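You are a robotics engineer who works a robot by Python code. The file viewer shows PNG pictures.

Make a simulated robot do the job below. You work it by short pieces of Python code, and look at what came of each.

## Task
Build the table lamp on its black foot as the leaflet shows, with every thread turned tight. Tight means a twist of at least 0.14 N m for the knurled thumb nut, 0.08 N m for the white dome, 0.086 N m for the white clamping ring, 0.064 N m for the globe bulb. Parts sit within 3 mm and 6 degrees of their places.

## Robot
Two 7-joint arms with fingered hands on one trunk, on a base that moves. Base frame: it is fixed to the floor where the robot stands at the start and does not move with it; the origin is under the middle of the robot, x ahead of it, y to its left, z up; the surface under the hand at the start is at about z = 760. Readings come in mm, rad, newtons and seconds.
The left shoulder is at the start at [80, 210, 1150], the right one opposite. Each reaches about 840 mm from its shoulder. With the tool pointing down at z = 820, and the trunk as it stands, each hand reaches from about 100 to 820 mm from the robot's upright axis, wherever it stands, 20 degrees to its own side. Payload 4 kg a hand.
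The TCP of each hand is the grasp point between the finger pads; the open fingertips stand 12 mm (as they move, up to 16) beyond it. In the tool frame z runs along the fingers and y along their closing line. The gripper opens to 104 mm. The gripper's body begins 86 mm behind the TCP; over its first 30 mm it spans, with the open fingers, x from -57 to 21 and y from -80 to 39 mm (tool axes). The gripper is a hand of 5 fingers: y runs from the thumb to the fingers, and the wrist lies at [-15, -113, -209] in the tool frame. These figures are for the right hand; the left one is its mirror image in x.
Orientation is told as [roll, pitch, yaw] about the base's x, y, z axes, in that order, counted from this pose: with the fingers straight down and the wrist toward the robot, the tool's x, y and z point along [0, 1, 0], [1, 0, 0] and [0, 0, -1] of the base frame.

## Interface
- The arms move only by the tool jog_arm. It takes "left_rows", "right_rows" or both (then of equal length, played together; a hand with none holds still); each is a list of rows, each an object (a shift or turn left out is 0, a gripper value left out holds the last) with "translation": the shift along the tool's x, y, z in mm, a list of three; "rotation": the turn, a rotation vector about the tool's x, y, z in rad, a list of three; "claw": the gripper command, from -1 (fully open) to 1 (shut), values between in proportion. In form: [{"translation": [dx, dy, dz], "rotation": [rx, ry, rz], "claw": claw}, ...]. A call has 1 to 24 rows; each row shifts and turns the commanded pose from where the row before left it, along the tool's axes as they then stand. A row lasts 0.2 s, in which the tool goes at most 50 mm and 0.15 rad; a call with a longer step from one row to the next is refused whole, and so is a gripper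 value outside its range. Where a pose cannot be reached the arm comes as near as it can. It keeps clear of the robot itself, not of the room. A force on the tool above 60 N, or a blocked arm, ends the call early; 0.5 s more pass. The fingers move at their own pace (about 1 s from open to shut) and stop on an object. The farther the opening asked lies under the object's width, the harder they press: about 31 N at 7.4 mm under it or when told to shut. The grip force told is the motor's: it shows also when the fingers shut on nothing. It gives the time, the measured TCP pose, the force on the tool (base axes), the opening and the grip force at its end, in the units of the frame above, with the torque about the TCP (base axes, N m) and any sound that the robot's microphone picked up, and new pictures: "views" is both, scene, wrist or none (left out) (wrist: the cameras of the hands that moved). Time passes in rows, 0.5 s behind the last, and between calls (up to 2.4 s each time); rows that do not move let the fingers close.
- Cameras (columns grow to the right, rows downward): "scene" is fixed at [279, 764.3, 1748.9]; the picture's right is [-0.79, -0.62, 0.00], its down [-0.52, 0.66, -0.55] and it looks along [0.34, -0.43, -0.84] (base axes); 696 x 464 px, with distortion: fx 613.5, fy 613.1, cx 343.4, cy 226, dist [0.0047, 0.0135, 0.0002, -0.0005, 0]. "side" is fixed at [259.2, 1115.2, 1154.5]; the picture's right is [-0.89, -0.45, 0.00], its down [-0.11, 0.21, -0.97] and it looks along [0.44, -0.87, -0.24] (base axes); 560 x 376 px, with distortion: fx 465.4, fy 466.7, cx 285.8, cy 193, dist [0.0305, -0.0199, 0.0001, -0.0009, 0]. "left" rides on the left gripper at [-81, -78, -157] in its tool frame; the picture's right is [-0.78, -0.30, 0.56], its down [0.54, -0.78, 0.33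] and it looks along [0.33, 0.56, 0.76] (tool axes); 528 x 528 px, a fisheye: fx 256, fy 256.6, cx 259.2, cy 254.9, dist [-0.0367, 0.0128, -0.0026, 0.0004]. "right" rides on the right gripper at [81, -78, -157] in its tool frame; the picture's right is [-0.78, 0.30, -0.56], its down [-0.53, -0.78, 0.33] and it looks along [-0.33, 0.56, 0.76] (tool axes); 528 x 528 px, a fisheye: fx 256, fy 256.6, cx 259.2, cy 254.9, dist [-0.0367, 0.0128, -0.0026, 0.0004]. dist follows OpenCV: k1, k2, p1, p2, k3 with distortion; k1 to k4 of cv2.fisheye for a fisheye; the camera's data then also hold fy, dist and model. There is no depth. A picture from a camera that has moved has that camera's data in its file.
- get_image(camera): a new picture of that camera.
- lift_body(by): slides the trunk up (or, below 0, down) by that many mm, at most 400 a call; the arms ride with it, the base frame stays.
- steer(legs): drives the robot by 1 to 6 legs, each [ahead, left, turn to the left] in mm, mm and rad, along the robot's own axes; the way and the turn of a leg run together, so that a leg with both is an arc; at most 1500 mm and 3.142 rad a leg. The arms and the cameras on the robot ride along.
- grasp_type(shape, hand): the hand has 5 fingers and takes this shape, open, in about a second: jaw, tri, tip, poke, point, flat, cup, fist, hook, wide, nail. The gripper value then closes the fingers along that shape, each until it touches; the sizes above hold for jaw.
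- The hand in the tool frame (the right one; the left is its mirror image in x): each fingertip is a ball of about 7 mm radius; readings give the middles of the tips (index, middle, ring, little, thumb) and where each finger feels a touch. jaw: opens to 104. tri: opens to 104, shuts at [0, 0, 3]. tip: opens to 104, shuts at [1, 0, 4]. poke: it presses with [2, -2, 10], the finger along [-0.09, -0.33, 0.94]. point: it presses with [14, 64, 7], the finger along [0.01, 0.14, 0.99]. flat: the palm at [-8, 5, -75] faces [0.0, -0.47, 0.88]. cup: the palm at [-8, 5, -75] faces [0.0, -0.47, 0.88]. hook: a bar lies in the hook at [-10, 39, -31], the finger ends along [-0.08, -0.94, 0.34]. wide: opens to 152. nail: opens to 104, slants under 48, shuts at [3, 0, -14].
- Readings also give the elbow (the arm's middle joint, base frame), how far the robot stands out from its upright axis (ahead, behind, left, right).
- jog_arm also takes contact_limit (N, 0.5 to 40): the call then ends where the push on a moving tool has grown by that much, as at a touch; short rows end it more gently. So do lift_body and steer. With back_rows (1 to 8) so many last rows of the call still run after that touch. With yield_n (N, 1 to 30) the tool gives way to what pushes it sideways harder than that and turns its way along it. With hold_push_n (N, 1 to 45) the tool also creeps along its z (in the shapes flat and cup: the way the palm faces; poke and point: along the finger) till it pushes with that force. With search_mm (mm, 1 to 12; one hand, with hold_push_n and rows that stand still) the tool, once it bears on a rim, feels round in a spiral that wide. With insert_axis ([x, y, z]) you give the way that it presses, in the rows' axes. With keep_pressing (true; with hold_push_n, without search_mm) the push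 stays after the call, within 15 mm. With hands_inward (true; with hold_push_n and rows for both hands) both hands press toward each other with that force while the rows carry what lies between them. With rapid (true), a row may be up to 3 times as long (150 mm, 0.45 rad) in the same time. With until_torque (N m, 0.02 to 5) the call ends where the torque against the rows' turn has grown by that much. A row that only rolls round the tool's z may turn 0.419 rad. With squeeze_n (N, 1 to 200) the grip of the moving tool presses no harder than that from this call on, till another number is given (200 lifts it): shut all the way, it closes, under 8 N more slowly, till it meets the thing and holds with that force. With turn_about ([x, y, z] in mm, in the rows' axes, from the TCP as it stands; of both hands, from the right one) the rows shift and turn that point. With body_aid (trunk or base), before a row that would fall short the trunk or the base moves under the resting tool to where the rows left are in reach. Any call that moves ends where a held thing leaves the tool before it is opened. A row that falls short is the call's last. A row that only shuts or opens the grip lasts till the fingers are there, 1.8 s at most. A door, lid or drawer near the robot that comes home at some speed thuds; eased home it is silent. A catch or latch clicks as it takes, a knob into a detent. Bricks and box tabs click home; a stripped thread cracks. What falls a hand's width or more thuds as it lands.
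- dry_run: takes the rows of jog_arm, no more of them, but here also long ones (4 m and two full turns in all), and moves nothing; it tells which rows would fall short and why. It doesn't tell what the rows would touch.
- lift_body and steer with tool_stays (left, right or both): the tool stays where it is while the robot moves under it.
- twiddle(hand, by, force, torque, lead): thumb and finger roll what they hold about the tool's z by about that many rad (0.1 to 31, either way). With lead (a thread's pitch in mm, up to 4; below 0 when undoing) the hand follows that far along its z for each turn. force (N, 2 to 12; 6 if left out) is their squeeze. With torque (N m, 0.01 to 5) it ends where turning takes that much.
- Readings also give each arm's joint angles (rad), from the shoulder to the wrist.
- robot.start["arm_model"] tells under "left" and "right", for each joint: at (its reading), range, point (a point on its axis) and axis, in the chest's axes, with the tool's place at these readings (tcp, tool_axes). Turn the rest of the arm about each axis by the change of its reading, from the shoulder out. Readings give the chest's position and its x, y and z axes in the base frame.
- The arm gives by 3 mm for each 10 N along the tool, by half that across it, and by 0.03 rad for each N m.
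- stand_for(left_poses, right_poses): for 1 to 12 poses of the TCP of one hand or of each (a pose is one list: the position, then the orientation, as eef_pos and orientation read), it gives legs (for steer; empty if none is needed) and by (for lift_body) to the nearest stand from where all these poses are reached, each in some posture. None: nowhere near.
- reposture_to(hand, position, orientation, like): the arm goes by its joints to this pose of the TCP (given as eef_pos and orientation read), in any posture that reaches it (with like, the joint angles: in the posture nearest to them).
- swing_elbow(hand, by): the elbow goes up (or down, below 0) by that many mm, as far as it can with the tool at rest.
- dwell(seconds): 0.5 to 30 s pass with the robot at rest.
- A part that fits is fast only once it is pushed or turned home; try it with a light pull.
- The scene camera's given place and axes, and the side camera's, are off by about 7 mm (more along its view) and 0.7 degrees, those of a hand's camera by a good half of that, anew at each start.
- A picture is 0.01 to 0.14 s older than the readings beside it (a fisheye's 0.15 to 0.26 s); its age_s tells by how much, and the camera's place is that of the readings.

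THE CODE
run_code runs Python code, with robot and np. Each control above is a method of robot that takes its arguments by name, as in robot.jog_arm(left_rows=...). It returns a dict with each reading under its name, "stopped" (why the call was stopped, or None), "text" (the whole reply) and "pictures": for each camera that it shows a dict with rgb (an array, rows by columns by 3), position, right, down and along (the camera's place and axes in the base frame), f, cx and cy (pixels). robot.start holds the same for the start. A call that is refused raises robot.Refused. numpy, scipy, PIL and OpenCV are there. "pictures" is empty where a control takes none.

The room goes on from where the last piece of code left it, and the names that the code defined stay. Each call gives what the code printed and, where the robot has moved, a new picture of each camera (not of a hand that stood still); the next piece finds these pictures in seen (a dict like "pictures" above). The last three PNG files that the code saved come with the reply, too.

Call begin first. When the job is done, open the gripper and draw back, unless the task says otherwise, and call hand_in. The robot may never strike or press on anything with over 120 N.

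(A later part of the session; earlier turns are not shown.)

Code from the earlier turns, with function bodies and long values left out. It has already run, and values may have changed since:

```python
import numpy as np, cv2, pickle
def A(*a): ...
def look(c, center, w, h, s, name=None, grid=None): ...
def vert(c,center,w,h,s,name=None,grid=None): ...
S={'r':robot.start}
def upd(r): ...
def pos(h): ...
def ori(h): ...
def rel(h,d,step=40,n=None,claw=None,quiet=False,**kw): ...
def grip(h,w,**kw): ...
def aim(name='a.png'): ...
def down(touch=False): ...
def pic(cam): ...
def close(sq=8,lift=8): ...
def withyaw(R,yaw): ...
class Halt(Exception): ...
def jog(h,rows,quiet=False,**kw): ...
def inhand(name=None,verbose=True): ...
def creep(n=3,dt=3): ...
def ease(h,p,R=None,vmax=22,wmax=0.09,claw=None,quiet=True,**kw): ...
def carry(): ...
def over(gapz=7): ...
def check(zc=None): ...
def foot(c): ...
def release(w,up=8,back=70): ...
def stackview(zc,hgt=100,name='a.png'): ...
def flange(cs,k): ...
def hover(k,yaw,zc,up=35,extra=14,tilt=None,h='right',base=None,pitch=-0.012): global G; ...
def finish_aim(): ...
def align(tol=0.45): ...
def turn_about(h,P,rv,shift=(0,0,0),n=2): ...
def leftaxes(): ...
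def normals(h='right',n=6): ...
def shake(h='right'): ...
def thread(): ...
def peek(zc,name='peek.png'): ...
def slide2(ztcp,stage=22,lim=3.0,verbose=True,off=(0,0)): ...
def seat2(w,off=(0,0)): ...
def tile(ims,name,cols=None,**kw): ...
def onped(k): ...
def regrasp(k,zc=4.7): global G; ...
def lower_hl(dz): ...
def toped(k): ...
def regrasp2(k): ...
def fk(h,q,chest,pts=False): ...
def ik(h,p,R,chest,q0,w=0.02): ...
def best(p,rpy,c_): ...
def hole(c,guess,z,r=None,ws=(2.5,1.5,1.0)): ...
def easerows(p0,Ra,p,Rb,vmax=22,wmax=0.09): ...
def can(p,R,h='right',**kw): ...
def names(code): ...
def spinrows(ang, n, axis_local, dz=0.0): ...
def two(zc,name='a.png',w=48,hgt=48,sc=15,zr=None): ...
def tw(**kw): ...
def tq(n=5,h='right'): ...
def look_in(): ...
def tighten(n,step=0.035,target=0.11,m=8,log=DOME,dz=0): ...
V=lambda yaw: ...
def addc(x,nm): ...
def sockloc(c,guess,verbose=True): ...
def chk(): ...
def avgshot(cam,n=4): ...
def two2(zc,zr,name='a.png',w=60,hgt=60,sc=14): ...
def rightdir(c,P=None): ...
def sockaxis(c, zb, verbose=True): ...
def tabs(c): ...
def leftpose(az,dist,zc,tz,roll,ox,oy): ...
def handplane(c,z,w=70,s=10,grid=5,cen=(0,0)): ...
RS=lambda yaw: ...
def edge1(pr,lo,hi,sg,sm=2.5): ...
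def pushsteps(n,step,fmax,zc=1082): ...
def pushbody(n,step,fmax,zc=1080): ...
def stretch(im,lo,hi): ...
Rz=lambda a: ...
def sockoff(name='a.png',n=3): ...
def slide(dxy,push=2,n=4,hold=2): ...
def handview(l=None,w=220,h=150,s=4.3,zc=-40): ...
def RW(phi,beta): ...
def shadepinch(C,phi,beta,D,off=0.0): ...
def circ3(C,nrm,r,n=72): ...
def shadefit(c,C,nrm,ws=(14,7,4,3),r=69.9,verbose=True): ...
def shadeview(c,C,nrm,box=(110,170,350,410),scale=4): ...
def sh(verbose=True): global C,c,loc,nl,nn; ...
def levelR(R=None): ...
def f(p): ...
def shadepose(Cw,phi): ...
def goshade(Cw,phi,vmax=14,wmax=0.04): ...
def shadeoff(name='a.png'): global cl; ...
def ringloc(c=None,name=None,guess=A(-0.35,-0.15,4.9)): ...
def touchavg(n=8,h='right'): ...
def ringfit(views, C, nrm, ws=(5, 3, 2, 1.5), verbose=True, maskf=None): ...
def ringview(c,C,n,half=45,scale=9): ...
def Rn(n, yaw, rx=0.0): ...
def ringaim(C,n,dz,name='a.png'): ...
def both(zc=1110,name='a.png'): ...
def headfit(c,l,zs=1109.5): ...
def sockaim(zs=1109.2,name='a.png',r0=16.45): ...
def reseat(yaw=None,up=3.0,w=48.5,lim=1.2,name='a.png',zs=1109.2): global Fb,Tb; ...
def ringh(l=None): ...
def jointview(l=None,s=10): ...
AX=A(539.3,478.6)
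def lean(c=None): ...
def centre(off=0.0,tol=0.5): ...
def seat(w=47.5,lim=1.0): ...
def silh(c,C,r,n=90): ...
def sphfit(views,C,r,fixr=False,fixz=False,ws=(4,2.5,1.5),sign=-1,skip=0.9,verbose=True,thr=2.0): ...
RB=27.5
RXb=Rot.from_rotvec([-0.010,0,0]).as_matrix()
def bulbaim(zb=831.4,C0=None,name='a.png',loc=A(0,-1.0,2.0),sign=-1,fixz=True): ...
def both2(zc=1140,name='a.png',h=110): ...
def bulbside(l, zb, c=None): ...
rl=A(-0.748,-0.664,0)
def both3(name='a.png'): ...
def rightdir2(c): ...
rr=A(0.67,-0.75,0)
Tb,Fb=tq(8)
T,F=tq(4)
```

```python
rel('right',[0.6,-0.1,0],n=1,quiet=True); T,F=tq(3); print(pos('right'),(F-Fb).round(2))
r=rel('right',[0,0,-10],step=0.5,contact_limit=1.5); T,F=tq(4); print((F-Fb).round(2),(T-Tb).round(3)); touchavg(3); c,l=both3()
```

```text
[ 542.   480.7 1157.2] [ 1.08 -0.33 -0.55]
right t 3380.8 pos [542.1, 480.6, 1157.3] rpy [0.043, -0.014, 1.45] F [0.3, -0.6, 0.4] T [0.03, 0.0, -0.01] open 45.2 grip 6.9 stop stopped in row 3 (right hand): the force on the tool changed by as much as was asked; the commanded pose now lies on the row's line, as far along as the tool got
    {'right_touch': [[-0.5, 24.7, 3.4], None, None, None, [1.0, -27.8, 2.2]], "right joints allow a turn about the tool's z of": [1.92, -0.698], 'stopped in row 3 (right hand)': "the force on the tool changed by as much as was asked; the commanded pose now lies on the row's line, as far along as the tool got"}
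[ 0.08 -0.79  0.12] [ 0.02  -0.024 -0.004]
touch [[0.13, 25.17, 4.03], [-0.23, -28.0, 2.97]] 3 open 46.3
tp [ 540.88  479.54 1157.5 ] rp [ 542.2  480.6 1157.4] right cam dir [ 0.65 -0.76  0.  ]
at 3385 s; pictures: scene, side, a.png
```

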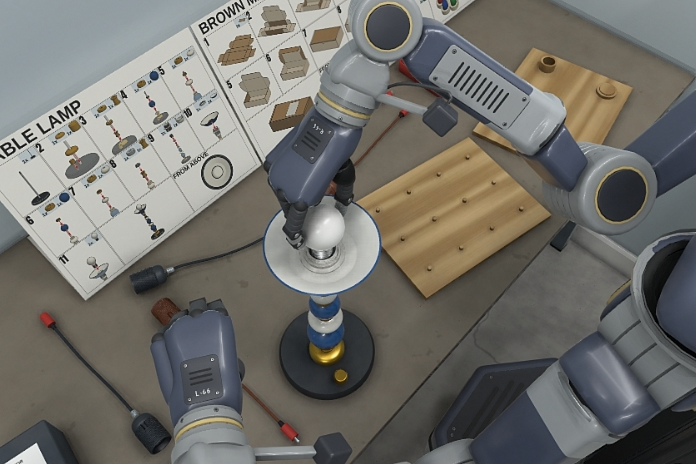

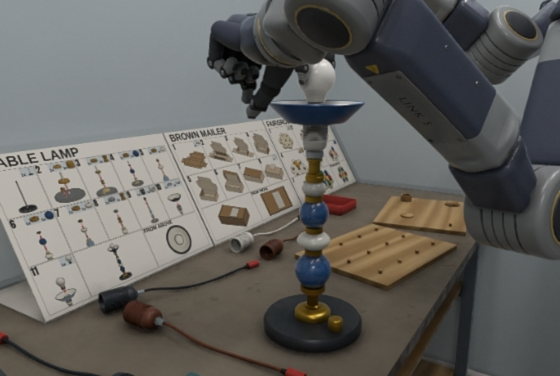

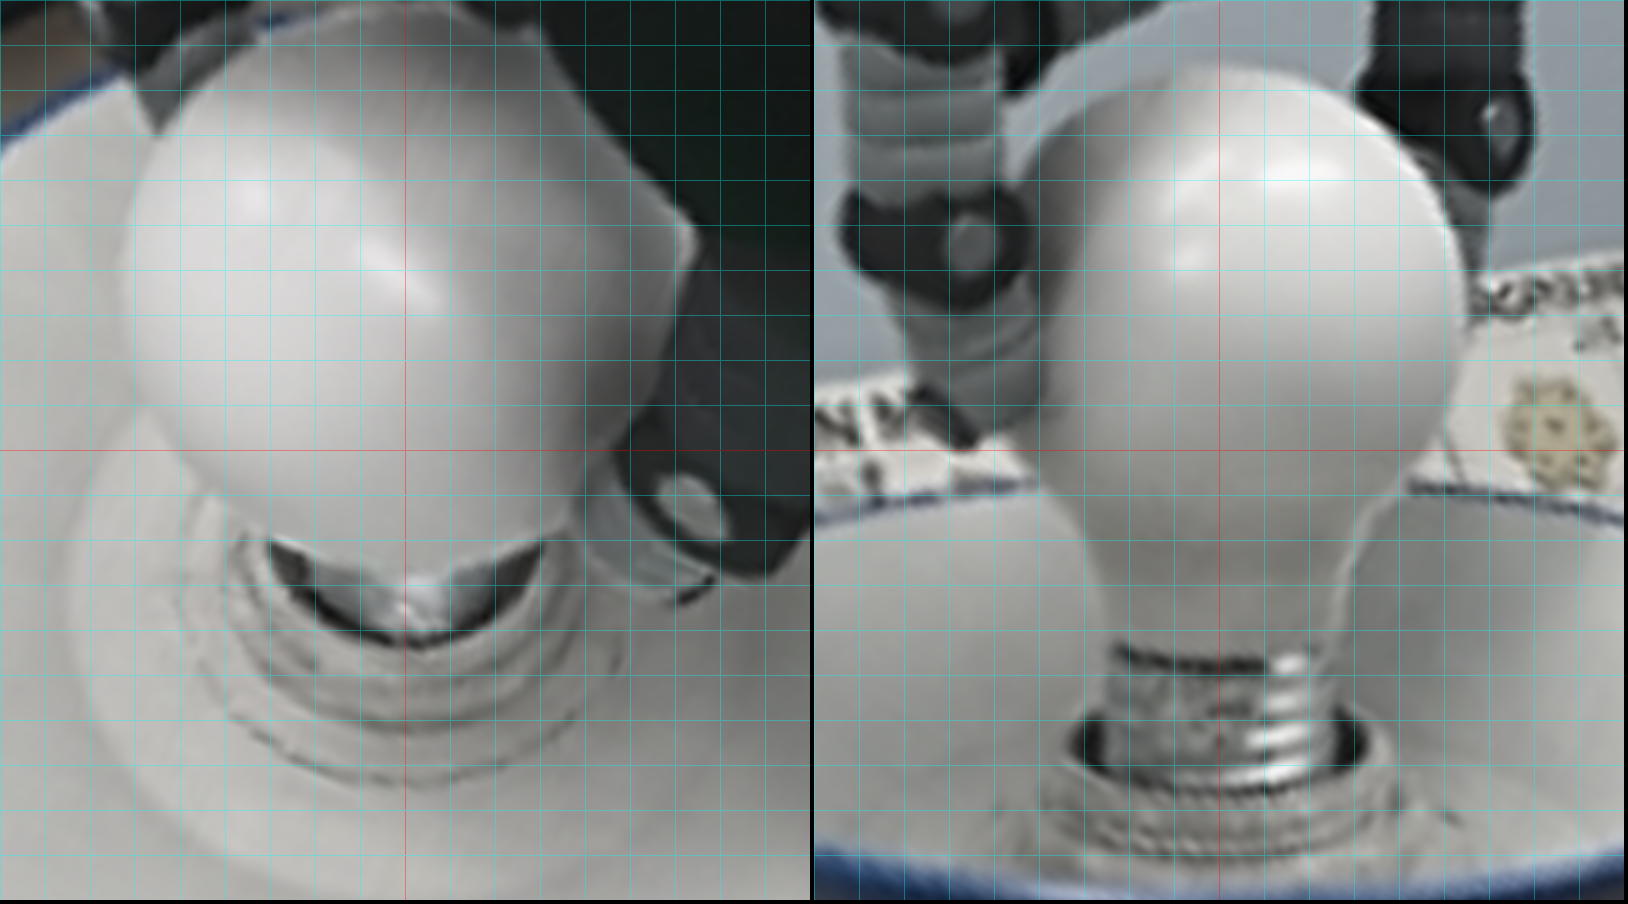

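```python
for i in range(2):
    r=upd(robot.jog_arm(right_rows=[{}]*8,hold_push_n=2)); T,F=tq(3); print(pos('right'),(F-Fb).round(2),(T-Tb).round(3),r.get('right_touch'),r['stopped'],r.get('heard'))
c,l=both3()
```

```text
[ 542.   480.6 1157.1] [ 0.67 -0.85  2.16] [ 0.006 -0.011  0.004] [[1.4, 25.2, 4.2], None, None, None, [0.4, -28.0, 3.0]] None None
[ 542.3  480.7 1157.1] [ 0.62 -1.13  1.96] [ 0.009 -0.025  0.014] [[0.1, 24.7, 4.4], None, None, None, [0.0, -27.9, 3.4]] None None
tp [ 540.94  479.7  1157.31] rp [ 542.3  480.7 1157.1] right cam dir [ 0.65 -0.76  0.  ]
at 3393 s; pictures: scene, side, a.png
```

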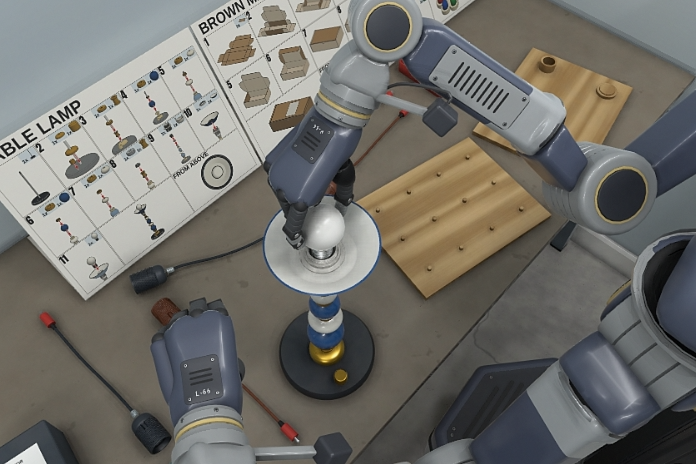

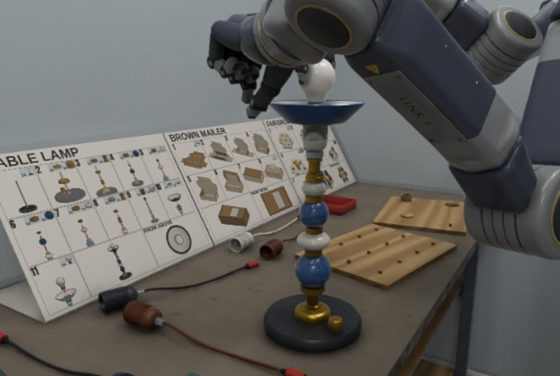

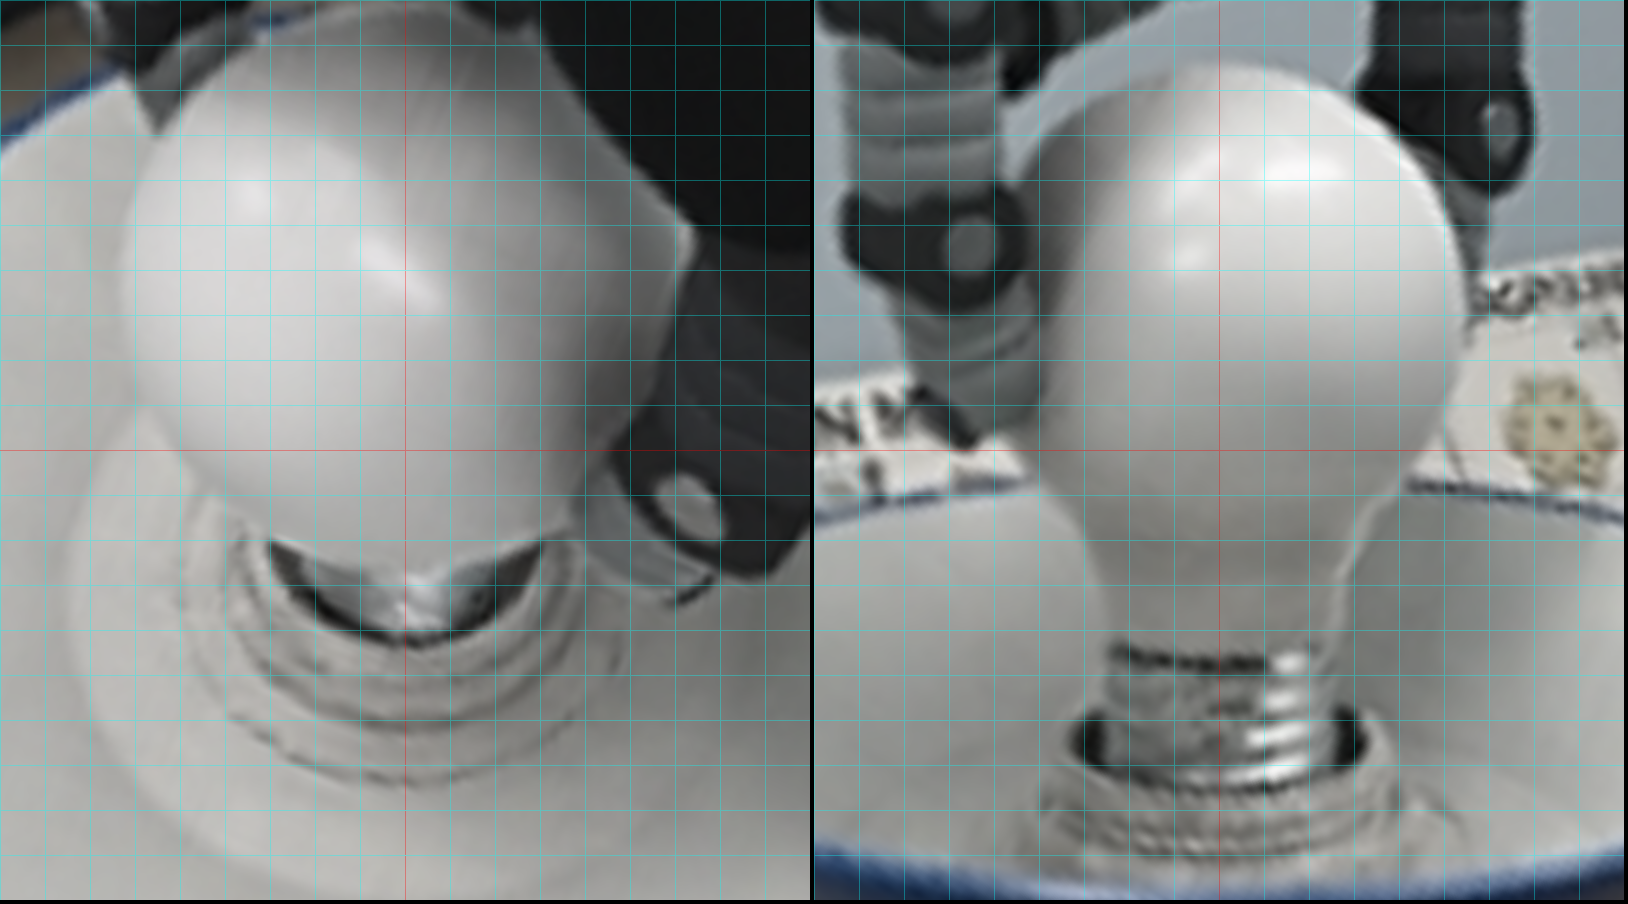

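```python
axl=A(0.5,-1.6,2.3); F=F.copy()
def wturn(n,step=0.3,push=1.5,gain=0.4,tmax=0.06,fmax=2.8,pitch=0.0):
    global F,T
    for i in range(n):
        rows=spinrows(step,4,axl,pitch*step/(2*np.pi)); corr=np.clip(gain*(F-Fb),-0.8,0.8); corr[2]=0
        rows[0]['translation']=(A(*rows[0]['translation'])+ori('right').T@corr).tolist()
        kw={'hold_push_n':push} if push else {}
        r=upd(robot.jog_arm(right_rows=rows+[{}]*2,**kw)); T,F=tq(3)
        print(r['right_orientation'][2],pos('right'),'F',(F-Fb).round(1),'Tz',round((T-Tb)[2],3),'open',r['right_opening'],r.get('right_touch',[None]*5)[0],r['stopped'],r.get('heard'))
        if r['stopped'] or np.linalg.norm((F-Fb)[:2])>fmax or (T-Tb)[2]>tmax: return False
    return True
wturn(4); c,l=both3(); lean(c);
```

```text
1.147 [ 542.2  480.  1156.1] F [-0.2 -1.3  2. ] Tz 0.04 open 46.0 [0.7, 25.5, 3.7] None None
0.847 [ 540.4  479.8 1156.7] F [ 0.4 -0.6  0.2] Tz 0.01 open 46.0 [0.2, 24.9, 3.9] None None
0.551 [ 540.6  479.6 1156.5] F [-1.  -1.5  2.3] Tz 0.02 open 47.1 [-1.1, 24.4, 4.5] None None
0.247 [ 541.5  477.9 1156.8] F [-0.7 -0.7  0.4] Tz 0.027 open 46.7 [0.2, 23.7, 3.7] None None
tp [ 540.91  477.14 1155.63] rp [ 541.5  477.9 1156.8] right cam dir [-0.47 -0.88  0.  ]
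shade [ 538.8  477.6 1118.9] tilt [-0.2 -0.6] socket [538.  478.6] tp [ 540.9  477.1 1155.6]
at 3406 s; pictures: scene, right, side, a.png
```

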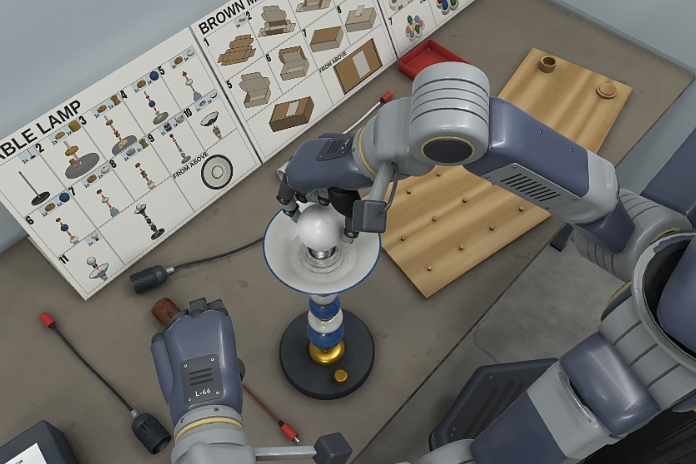

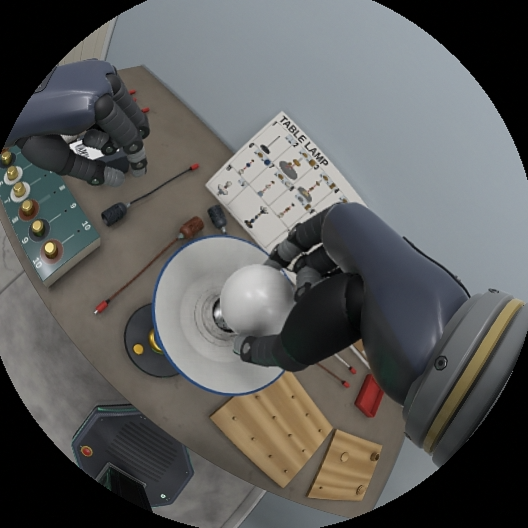

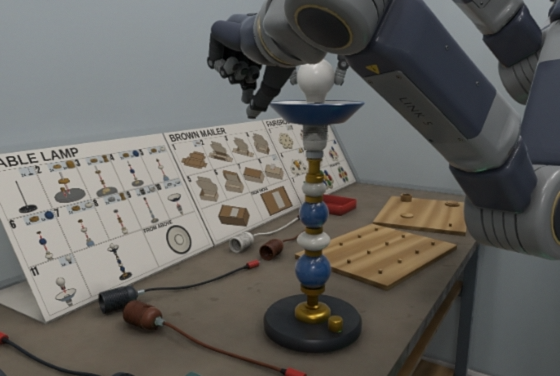

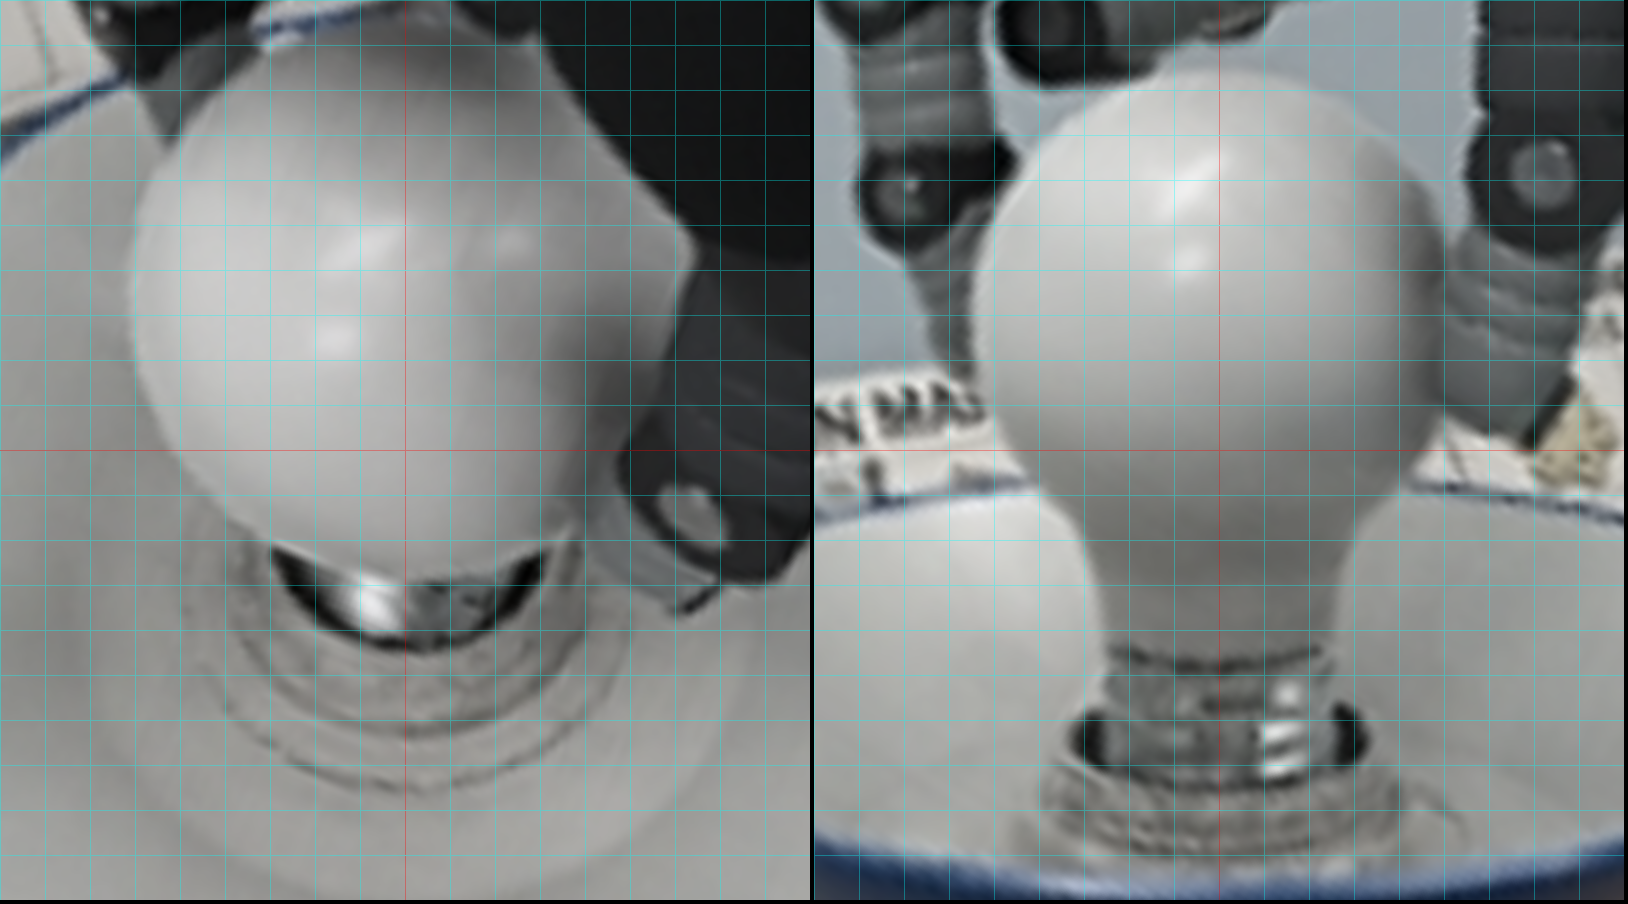

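```python
for i in range(3):
    rel('right',[0,0,0.5],n=1,quiet=True); T,F=tq(3); print(pos('right'),(F-Fb).round(2))
    if (F-Fb)[2]<-1.3: break
print(S['r']['right_elbow'],S['r']['left_elbow'],S['r']['right_joint angles'])
```

```text
[ 541.5  477.9 1156.8] [-0.53 -1.01  0.44]
[ 541.6  478.3 1157.1] [-0.45 -1.41 -1.22]
[ 540.7  478.3 1156.8] [-0.28 -1.44 -2.43]
[254.1, 282.1, 1170.1] [251.0, 586.2, 1027.4] [-1.295, 1.3, 0.518, 1.07, -0.894, -1.6, 0.405]
at 3412 s; pictures: scene, side
```

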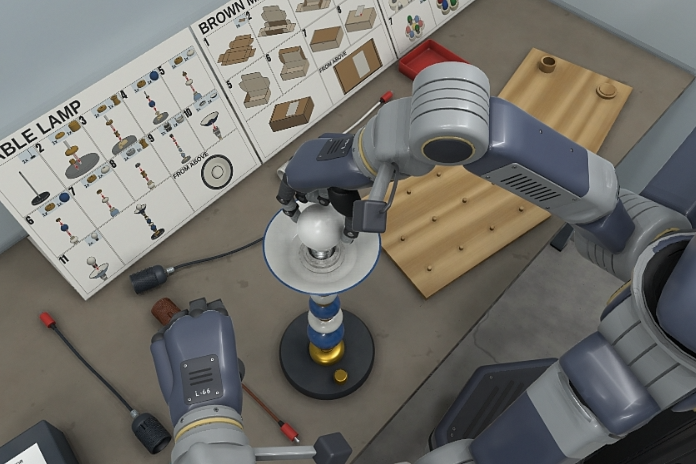

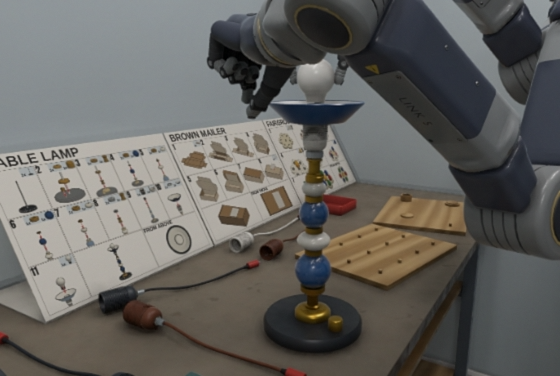

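```python
rel('right',[0,0,-1.0],n=1,quiet=True); grip('right',72,quiet=True)
ease('right',[540.0,479.3,1158],V(0.75)@RXb,wmax=0.08); Tb,Fb=tq(8); print(Tb.round(3),Fb.round(2),S['r']['right_elbow'])
def globe(zg,name=None,fixz=False):
    c=avgshot('right',3); l=avgshot('left',4)
    xl=sphfit([l],A(AX[0],AX[1],zg),RB,fixr=True,sign=0,skip=1.0,verbose=False,thr=1.0)
    # left view: keep the distance to the axis, read height and side offset
    d=xl[:3]-l['position']; d0=np.r_[AX,0]-l['position']; k=np.linalg.norm(d0[:2])/np.linalg.norm(d[:2]); P=l['position']+d*k
    C,nrm,_,_=shadefit(c,A(AX[0],AX[1],1120.3),A(0,0,1.),r=69.6,verbose=False)
    xr=sphfit([c],A(AX[0],AX[1],P[2]+0.8),RB,fixr=True,fixz=True,sign=0,skip=0,verbose=False,thr=0.6,ws=(3,2,1.5))
    print('globe z(left)',P[2].round(2),'side',round((P[:2]-AX)@rl[:2],2),'| right cam xy',xr[:2].round(1),'local',(c['tR'].T@(xr[:3]-c['tp'])).round(1),'| tilt',np.degrees(nrm[:2]).round(1),'shade',C.round(1),'tp',c['tp'].round(1))
    if name: tile([look(c,A(AX[0],AX[1],1125),90,100,8,grid=10),vert(l,A(AX[0],AX[1],1140),90,100,8,grid=10)],name)
    return P[2],c['tR'].T@(xr[:3]-c['tp'])
zg,loc=globe(1154.5,'a.png')
```

```text
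[ 0.009 -0.008  0.002] [0.08 0.06 0.05] [267.1, 273.0, 1167.8]
globe z(left) 1155.05 side 0.09 | right cam xy [539.5 477.9] local [ 0.2 -1.5  2.9] | tilt [-0.  -0.5] shade [ 539.4  477.7 1120.4] tp [ 540.7  478.7 1158.8]
at 3422 s; pictures: scene, right, side, a.png
```

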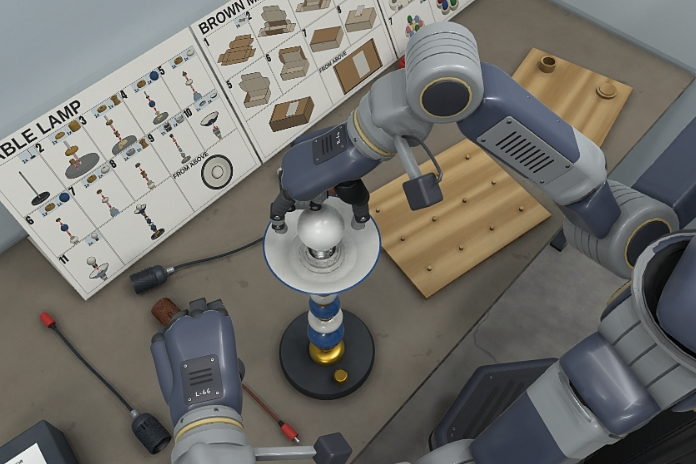

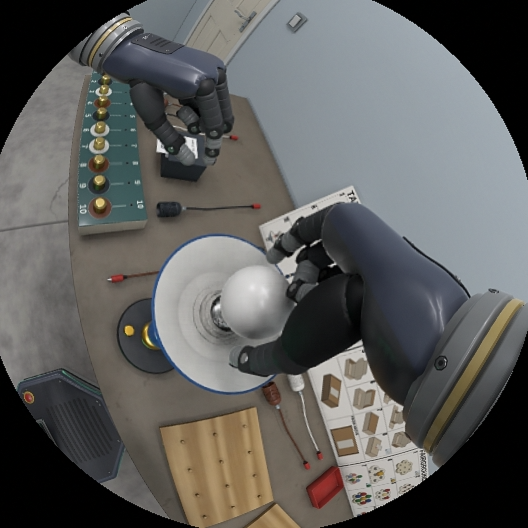

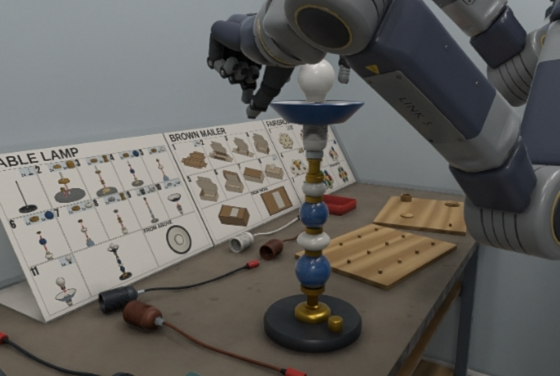

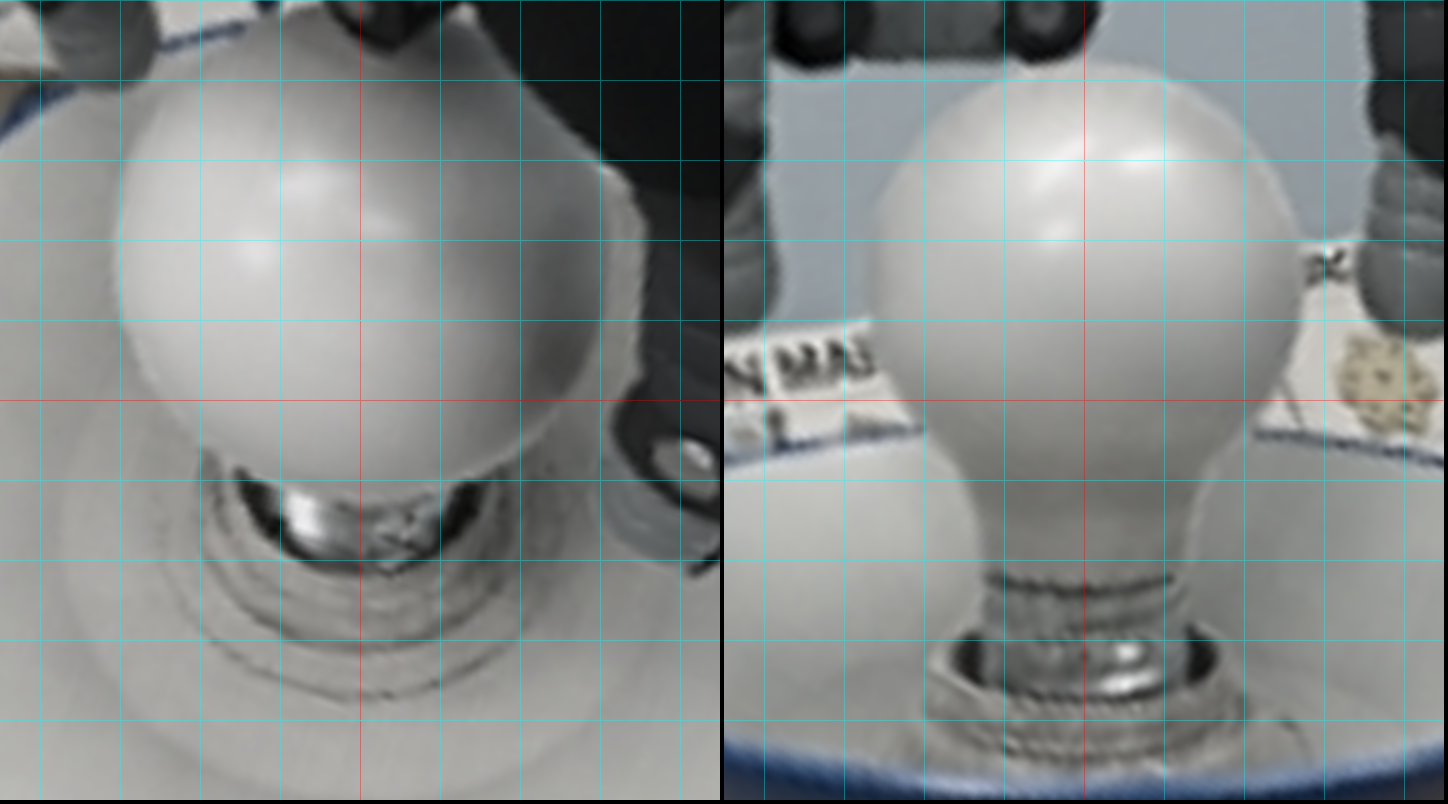

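```python
rel('right',[-0.2,-0.2,0.6],n=1,quiet=True); grip('right',61,quiet=True)
r=tw(by=2.5,force=3,lead=3.6,torque=0.06); T,F=tq(3); print(pos('right'),(F-Fb).round(2),S['r'].get('right_touch'),S['r']['right_opening'])
zg,loc=globe(zg-1.6,'a.png')
```

```text
t 3436.3 [541.3, 478.0, 1158.2] [0.0, -0.013, 0.753] open 68.6 T [-0.01, -0.02, -0.01] | fingers rolled: 2.461 | strokes: 5 | stopped None 
[ 541.2  478.  1158.3] [ 0.14  0.02 -0.2 ] None 61.8
globe z(left) 1152.91 side 0.3 | right cam xy [538.8 477.1] local [ 0.5 -1.2  4.3] | tilt [-0.1 -0.7] shade [ 538.8  477.  1120.4] tp [ 540.   477.5 1158. ]
at 3439 s; pictures: scene, right, side, a.png
```

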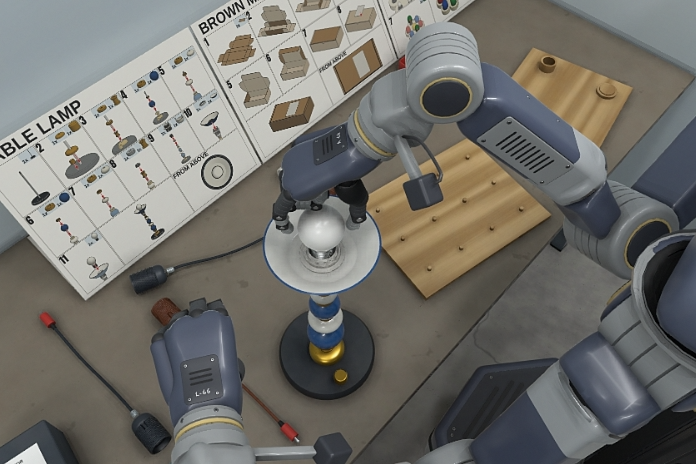

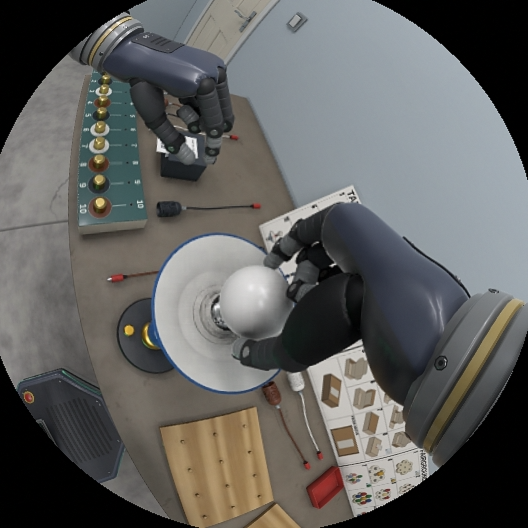

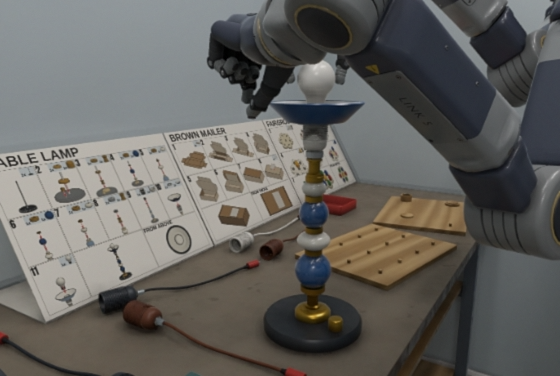

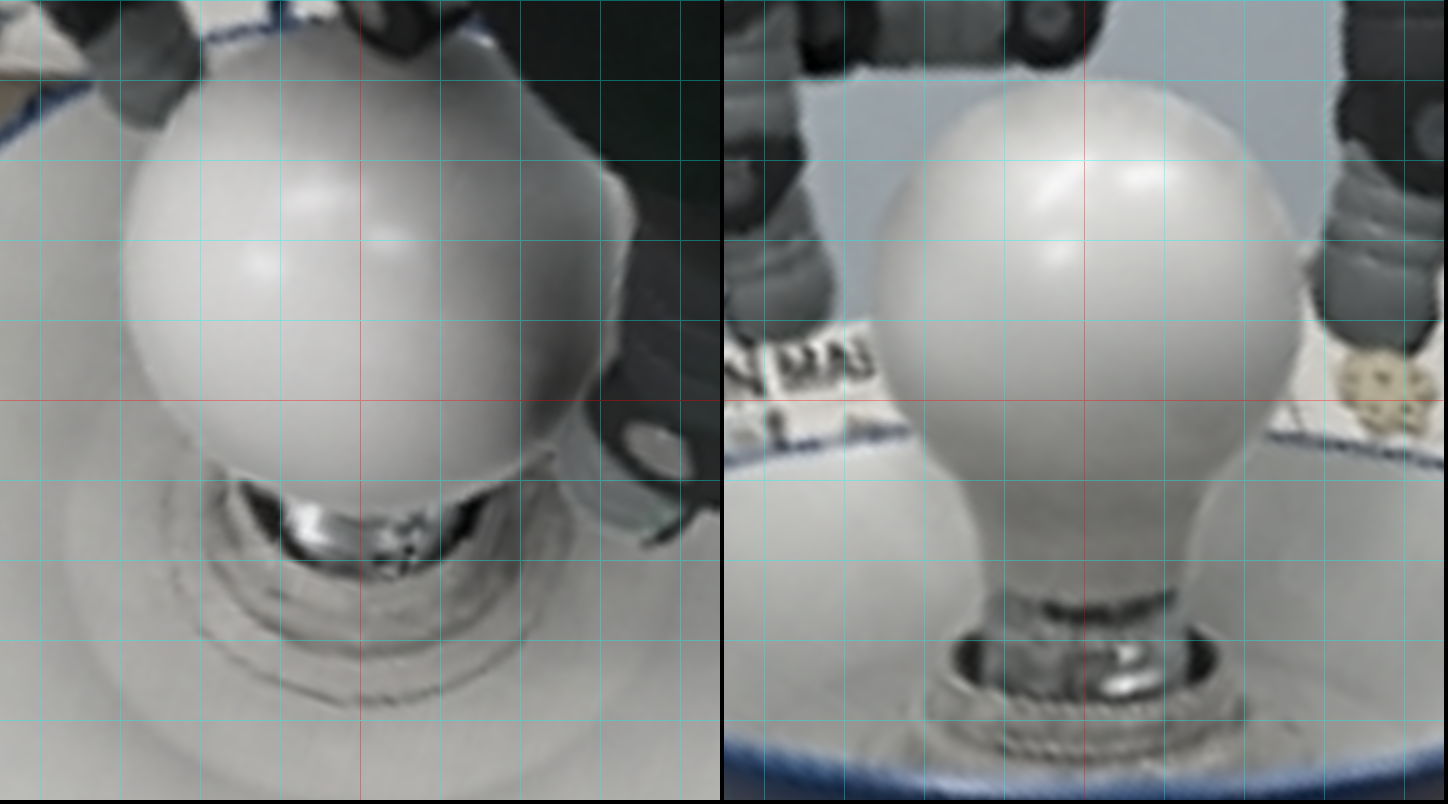

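```python
for i in range(3):
    R=ori('right'); dl=A(np.clip(loc[0]-0.3,-1,1),np.clip(loc[1]+0.7,-1,1),np.clip(loc[2]-3.2,-1.5,1.5)); rel('right',R@dl*0.8,n=1,quiet=True)
    r=tw(by=2.3,force=2.5,lead=4.0,torque=0.055); T,F=tq(2)
    zg,loc=globe(zg-2.0,'a.png')
    if r['stopped']: break
```

```text
t 3452.3 [540.3, 478.1, 1156.7] [0.001, -0.013, 0.753] open 65.8 T [-0.01, 0.03, 0.01] | fingers rolled: 2.269 | strokes: 5 | stopped None 
globe z(left) 1150.92 side 0.36 | right cam xy [539.9 477.4] local [-0.1 -0.4  4.7] | tilt [ 0.1 -0.7] shade [ 539.3  477.2 1121. ] tp [ 540.1  477.8 1156.4]
t 3467.6 [541.6, 479.5, 1152.4] [-0.001, -0.013, 0.753] open 68.7 T [-0.02, -0.03, -0.02] | fingers rolled: 2.269 | strokes: 5 | stopped None 
globe z(left) 1149.4 side 0.52 | right cam xy [539.8 477. ] local [-0.4 -0.8  3.3] | tilt [ 0.2 -1. ] shade [ 539.3  476.9 1121.2] tp [ 540.1  477.8 1153.5]
t 3483.1 [540.7, 477.7, 1151.8] [0.0, -0.013, 0.753] open 72.3 T [0.04, 0.0, 0.01] | fingers rolled: 2.286 | strokes: 5 | stopped None 
globe z(left) 1147.74 side 0.63 | right cam xy [539.6 477.8] local [ 0.5 -0.9  3. ] | tilt [ 0.1 -1. ] shade [ 539.6  477.8 1120.6] tp [ 540.6  478.1 1151.5]
at 3485 s; pictures: scene, right, side, a.png
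```

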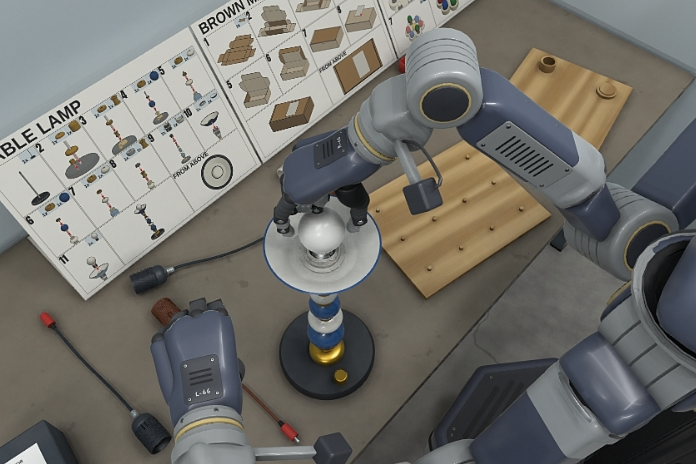

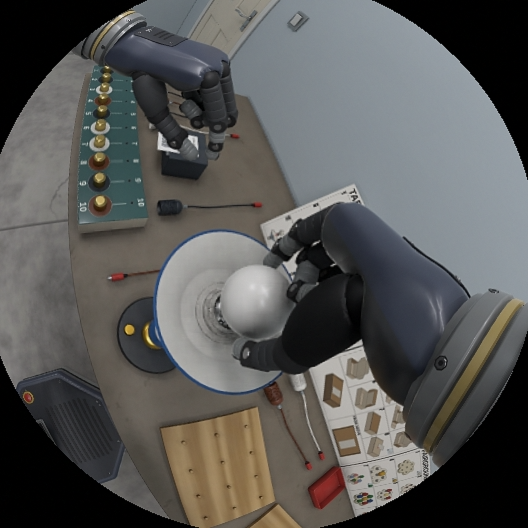

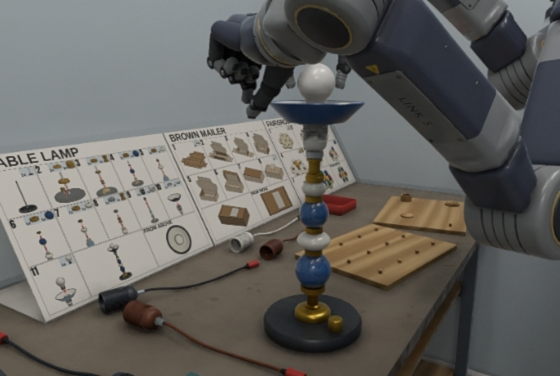

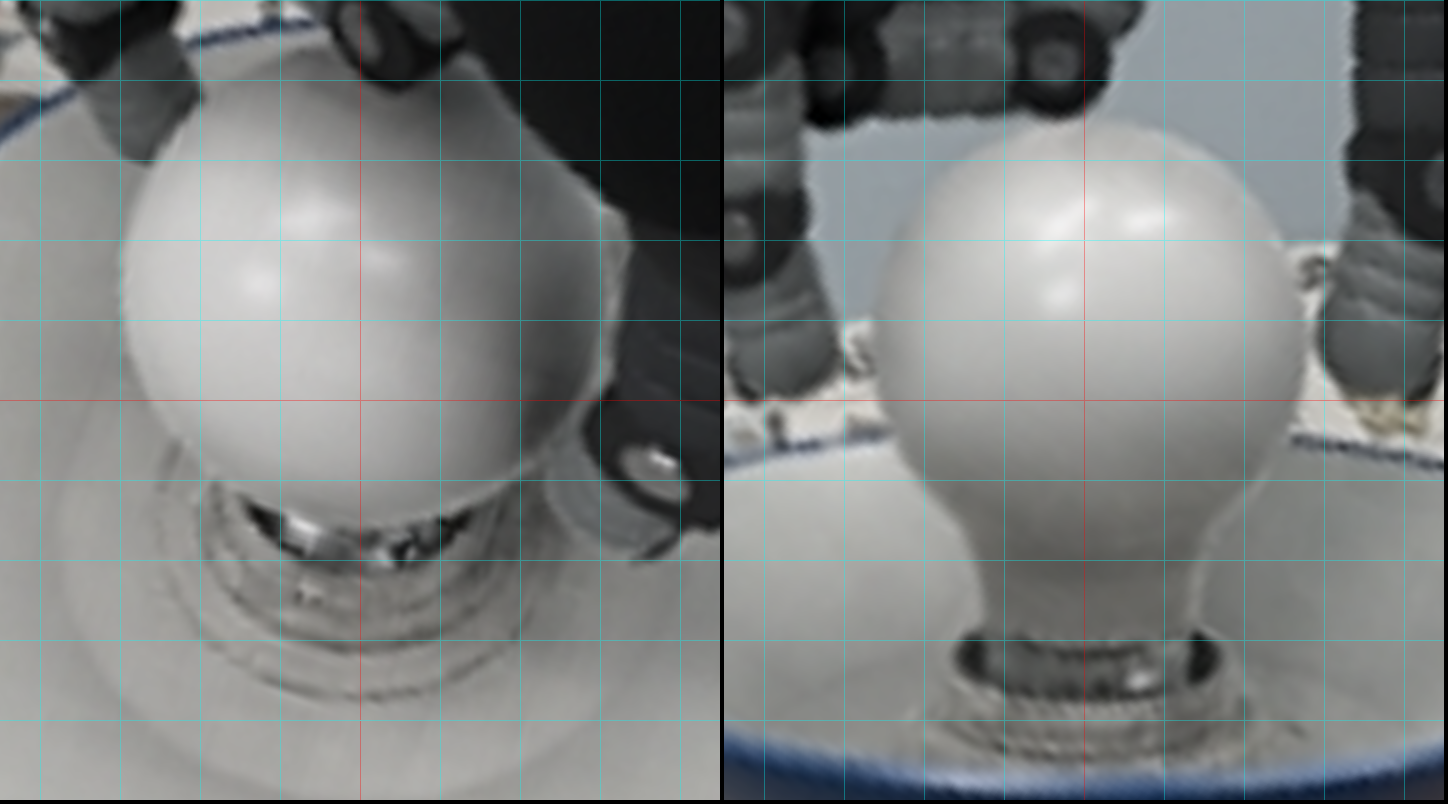

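```python
for i in range(4):
    R=ori('right'); dl=A(np.clip(loc[0]-0.3,-1,1),np.clip(loc[1]+0.7,-1,1),np.clip(loc[2]-3.4,-1.5,1.5)); rel('right',R@dl*0.7,n=1,quiet=True)
    r=tw(by=1.4,force=2.0,lead=4.0,torque=0.05); T,F=tq(2); z_=zg
    zg,loc=globe(zg-1.0,'a.png')
    if r['stopped'] or z_-zg<0.4: break
```

```text
t 3496.6 [540.5, 477.9, 1150.8] [0.0, -0.013, 0.753] open 68.1 T [0.01, 0.04, 0.0] | fingers rolled: 1.379 | strokes: 4 | stopped None 
globe z(left) 1146.86 side 0.67 | right cam xy [539.8 477.5] local [ 0.2 -0.6  3.5] | tilt [ 0.2 -1. ] shade [ 539.5  477.4 1121.3] tp [ 540.3  477.7 1151.2]
t 3510.1 [540.4, 477.8, 1150.3] [0.0, -0.013, 0.753] open 66.8 T [0.01, 0.0, -0.02] | fingers rolled: 1.379 | strokes: 4 | stopped None 
globe z(left) 1145.35 side 0.84 | right cam xy [540.2 477.4] local [ 0.2 -0.5  4.7] | tilt [ 0.2 -1. ] shade [ 539.6  477.4 1121.2] tp [ 540.6  477.6 1150.8]
t 3519.6 [542.4, 479.8, 1148.6] [0.0, -0.013, 0.753] open 60.0 T [0.0, -0.01, -0.04] | fingers rolled: 1.152 | strokes: 2 | stopped: the twist at the wrist rose to the torque asked for | stopped the twist at the wrist rose to the torque asked for 
globe z(left) 1145.19 side 0.66 | right cam xy [539.7 476.7] local [ 0.1 -1.6  2.4] | tilt [ 0.2 -1.2] shade [ 539.9  476.8 1120.4] tp [ 540.9  477.7 1148.5]
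at 3522 s; pictures: scene, side, a.png
```

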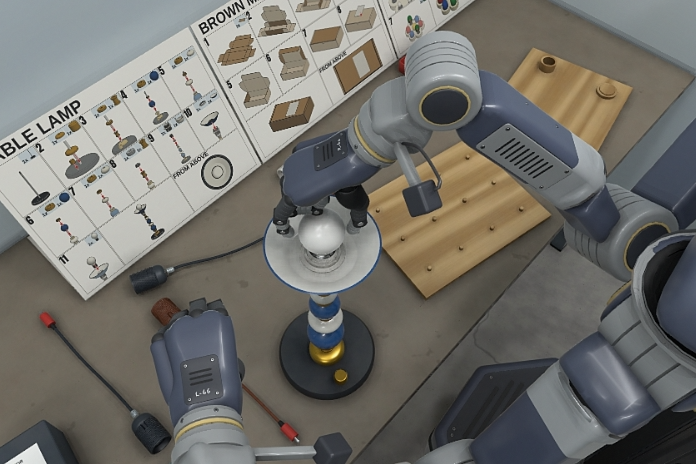

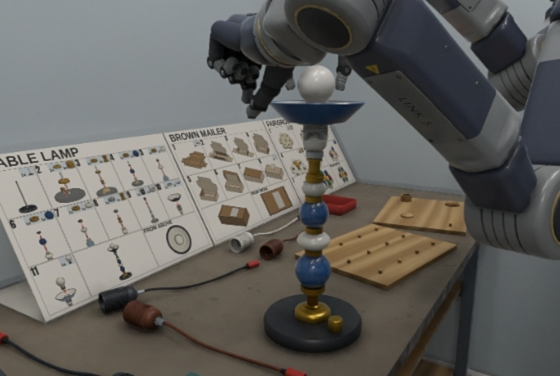

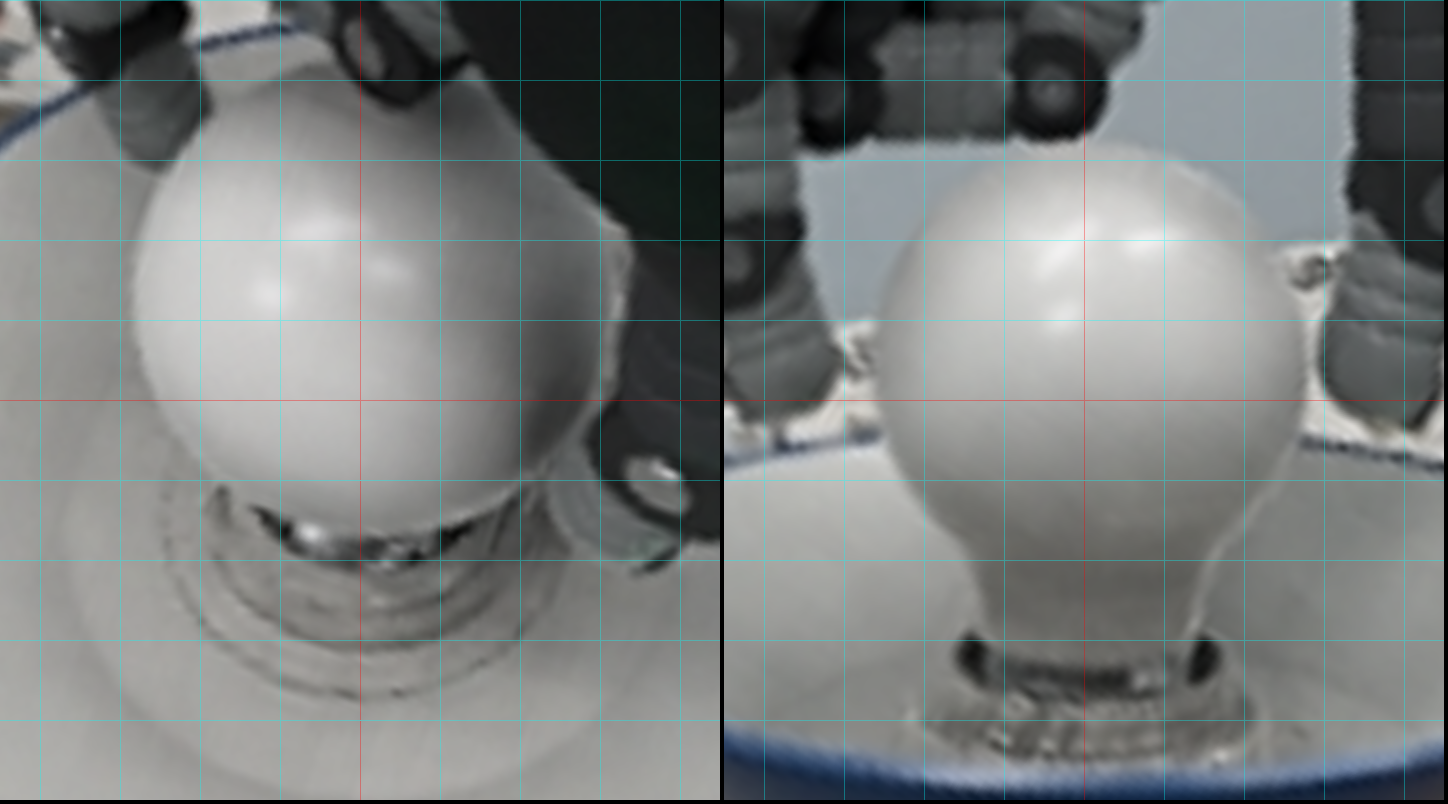

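```python
rel('right',[-0.4,-0.4,0.7],n=1,quiet=True); Tb,Fb=tq(20); print(Tb.round(3),Fb.round(2))
r=jog('right',[{'claw':1},{}],squeeze_n=6,quiet=True); T,F=tq(8); print((F-Fb).round(2),(T-Tb).round(3)); touchavg(3)
BULB=[]; axl=A(0.2,-1.3,3)
tighten(8,step=0.02,target=0.085,m=12,log=BULB)
```

```text
[-0.001 -0.006  0.006] [0.04 0.02 0.05]
[ 0.47 -0.33  0.  ] [ 0.016 -0.011 -0.024]
touch [[-0.17, 24.97, 3.97], [-0.5, -28.1, 3.07]] 3 open 48.6
yaw 0.742 Tz 0.05 F [ 0.2 -0.2 -0.1] open 48.0 6.2 [[0.3, 25.4, 4.1], None, None, None, [0.6, -27.7, 2.6]]
yaw 0.719 Tz 0.099 F [-0.5  1.3 -0.1] open 48.0 5.5 [[0.0, 26.1, 4.1], None, None, None, [-0.3, -27.0, 2.6]]
at 3553 s; pictures: scene, right, side
```

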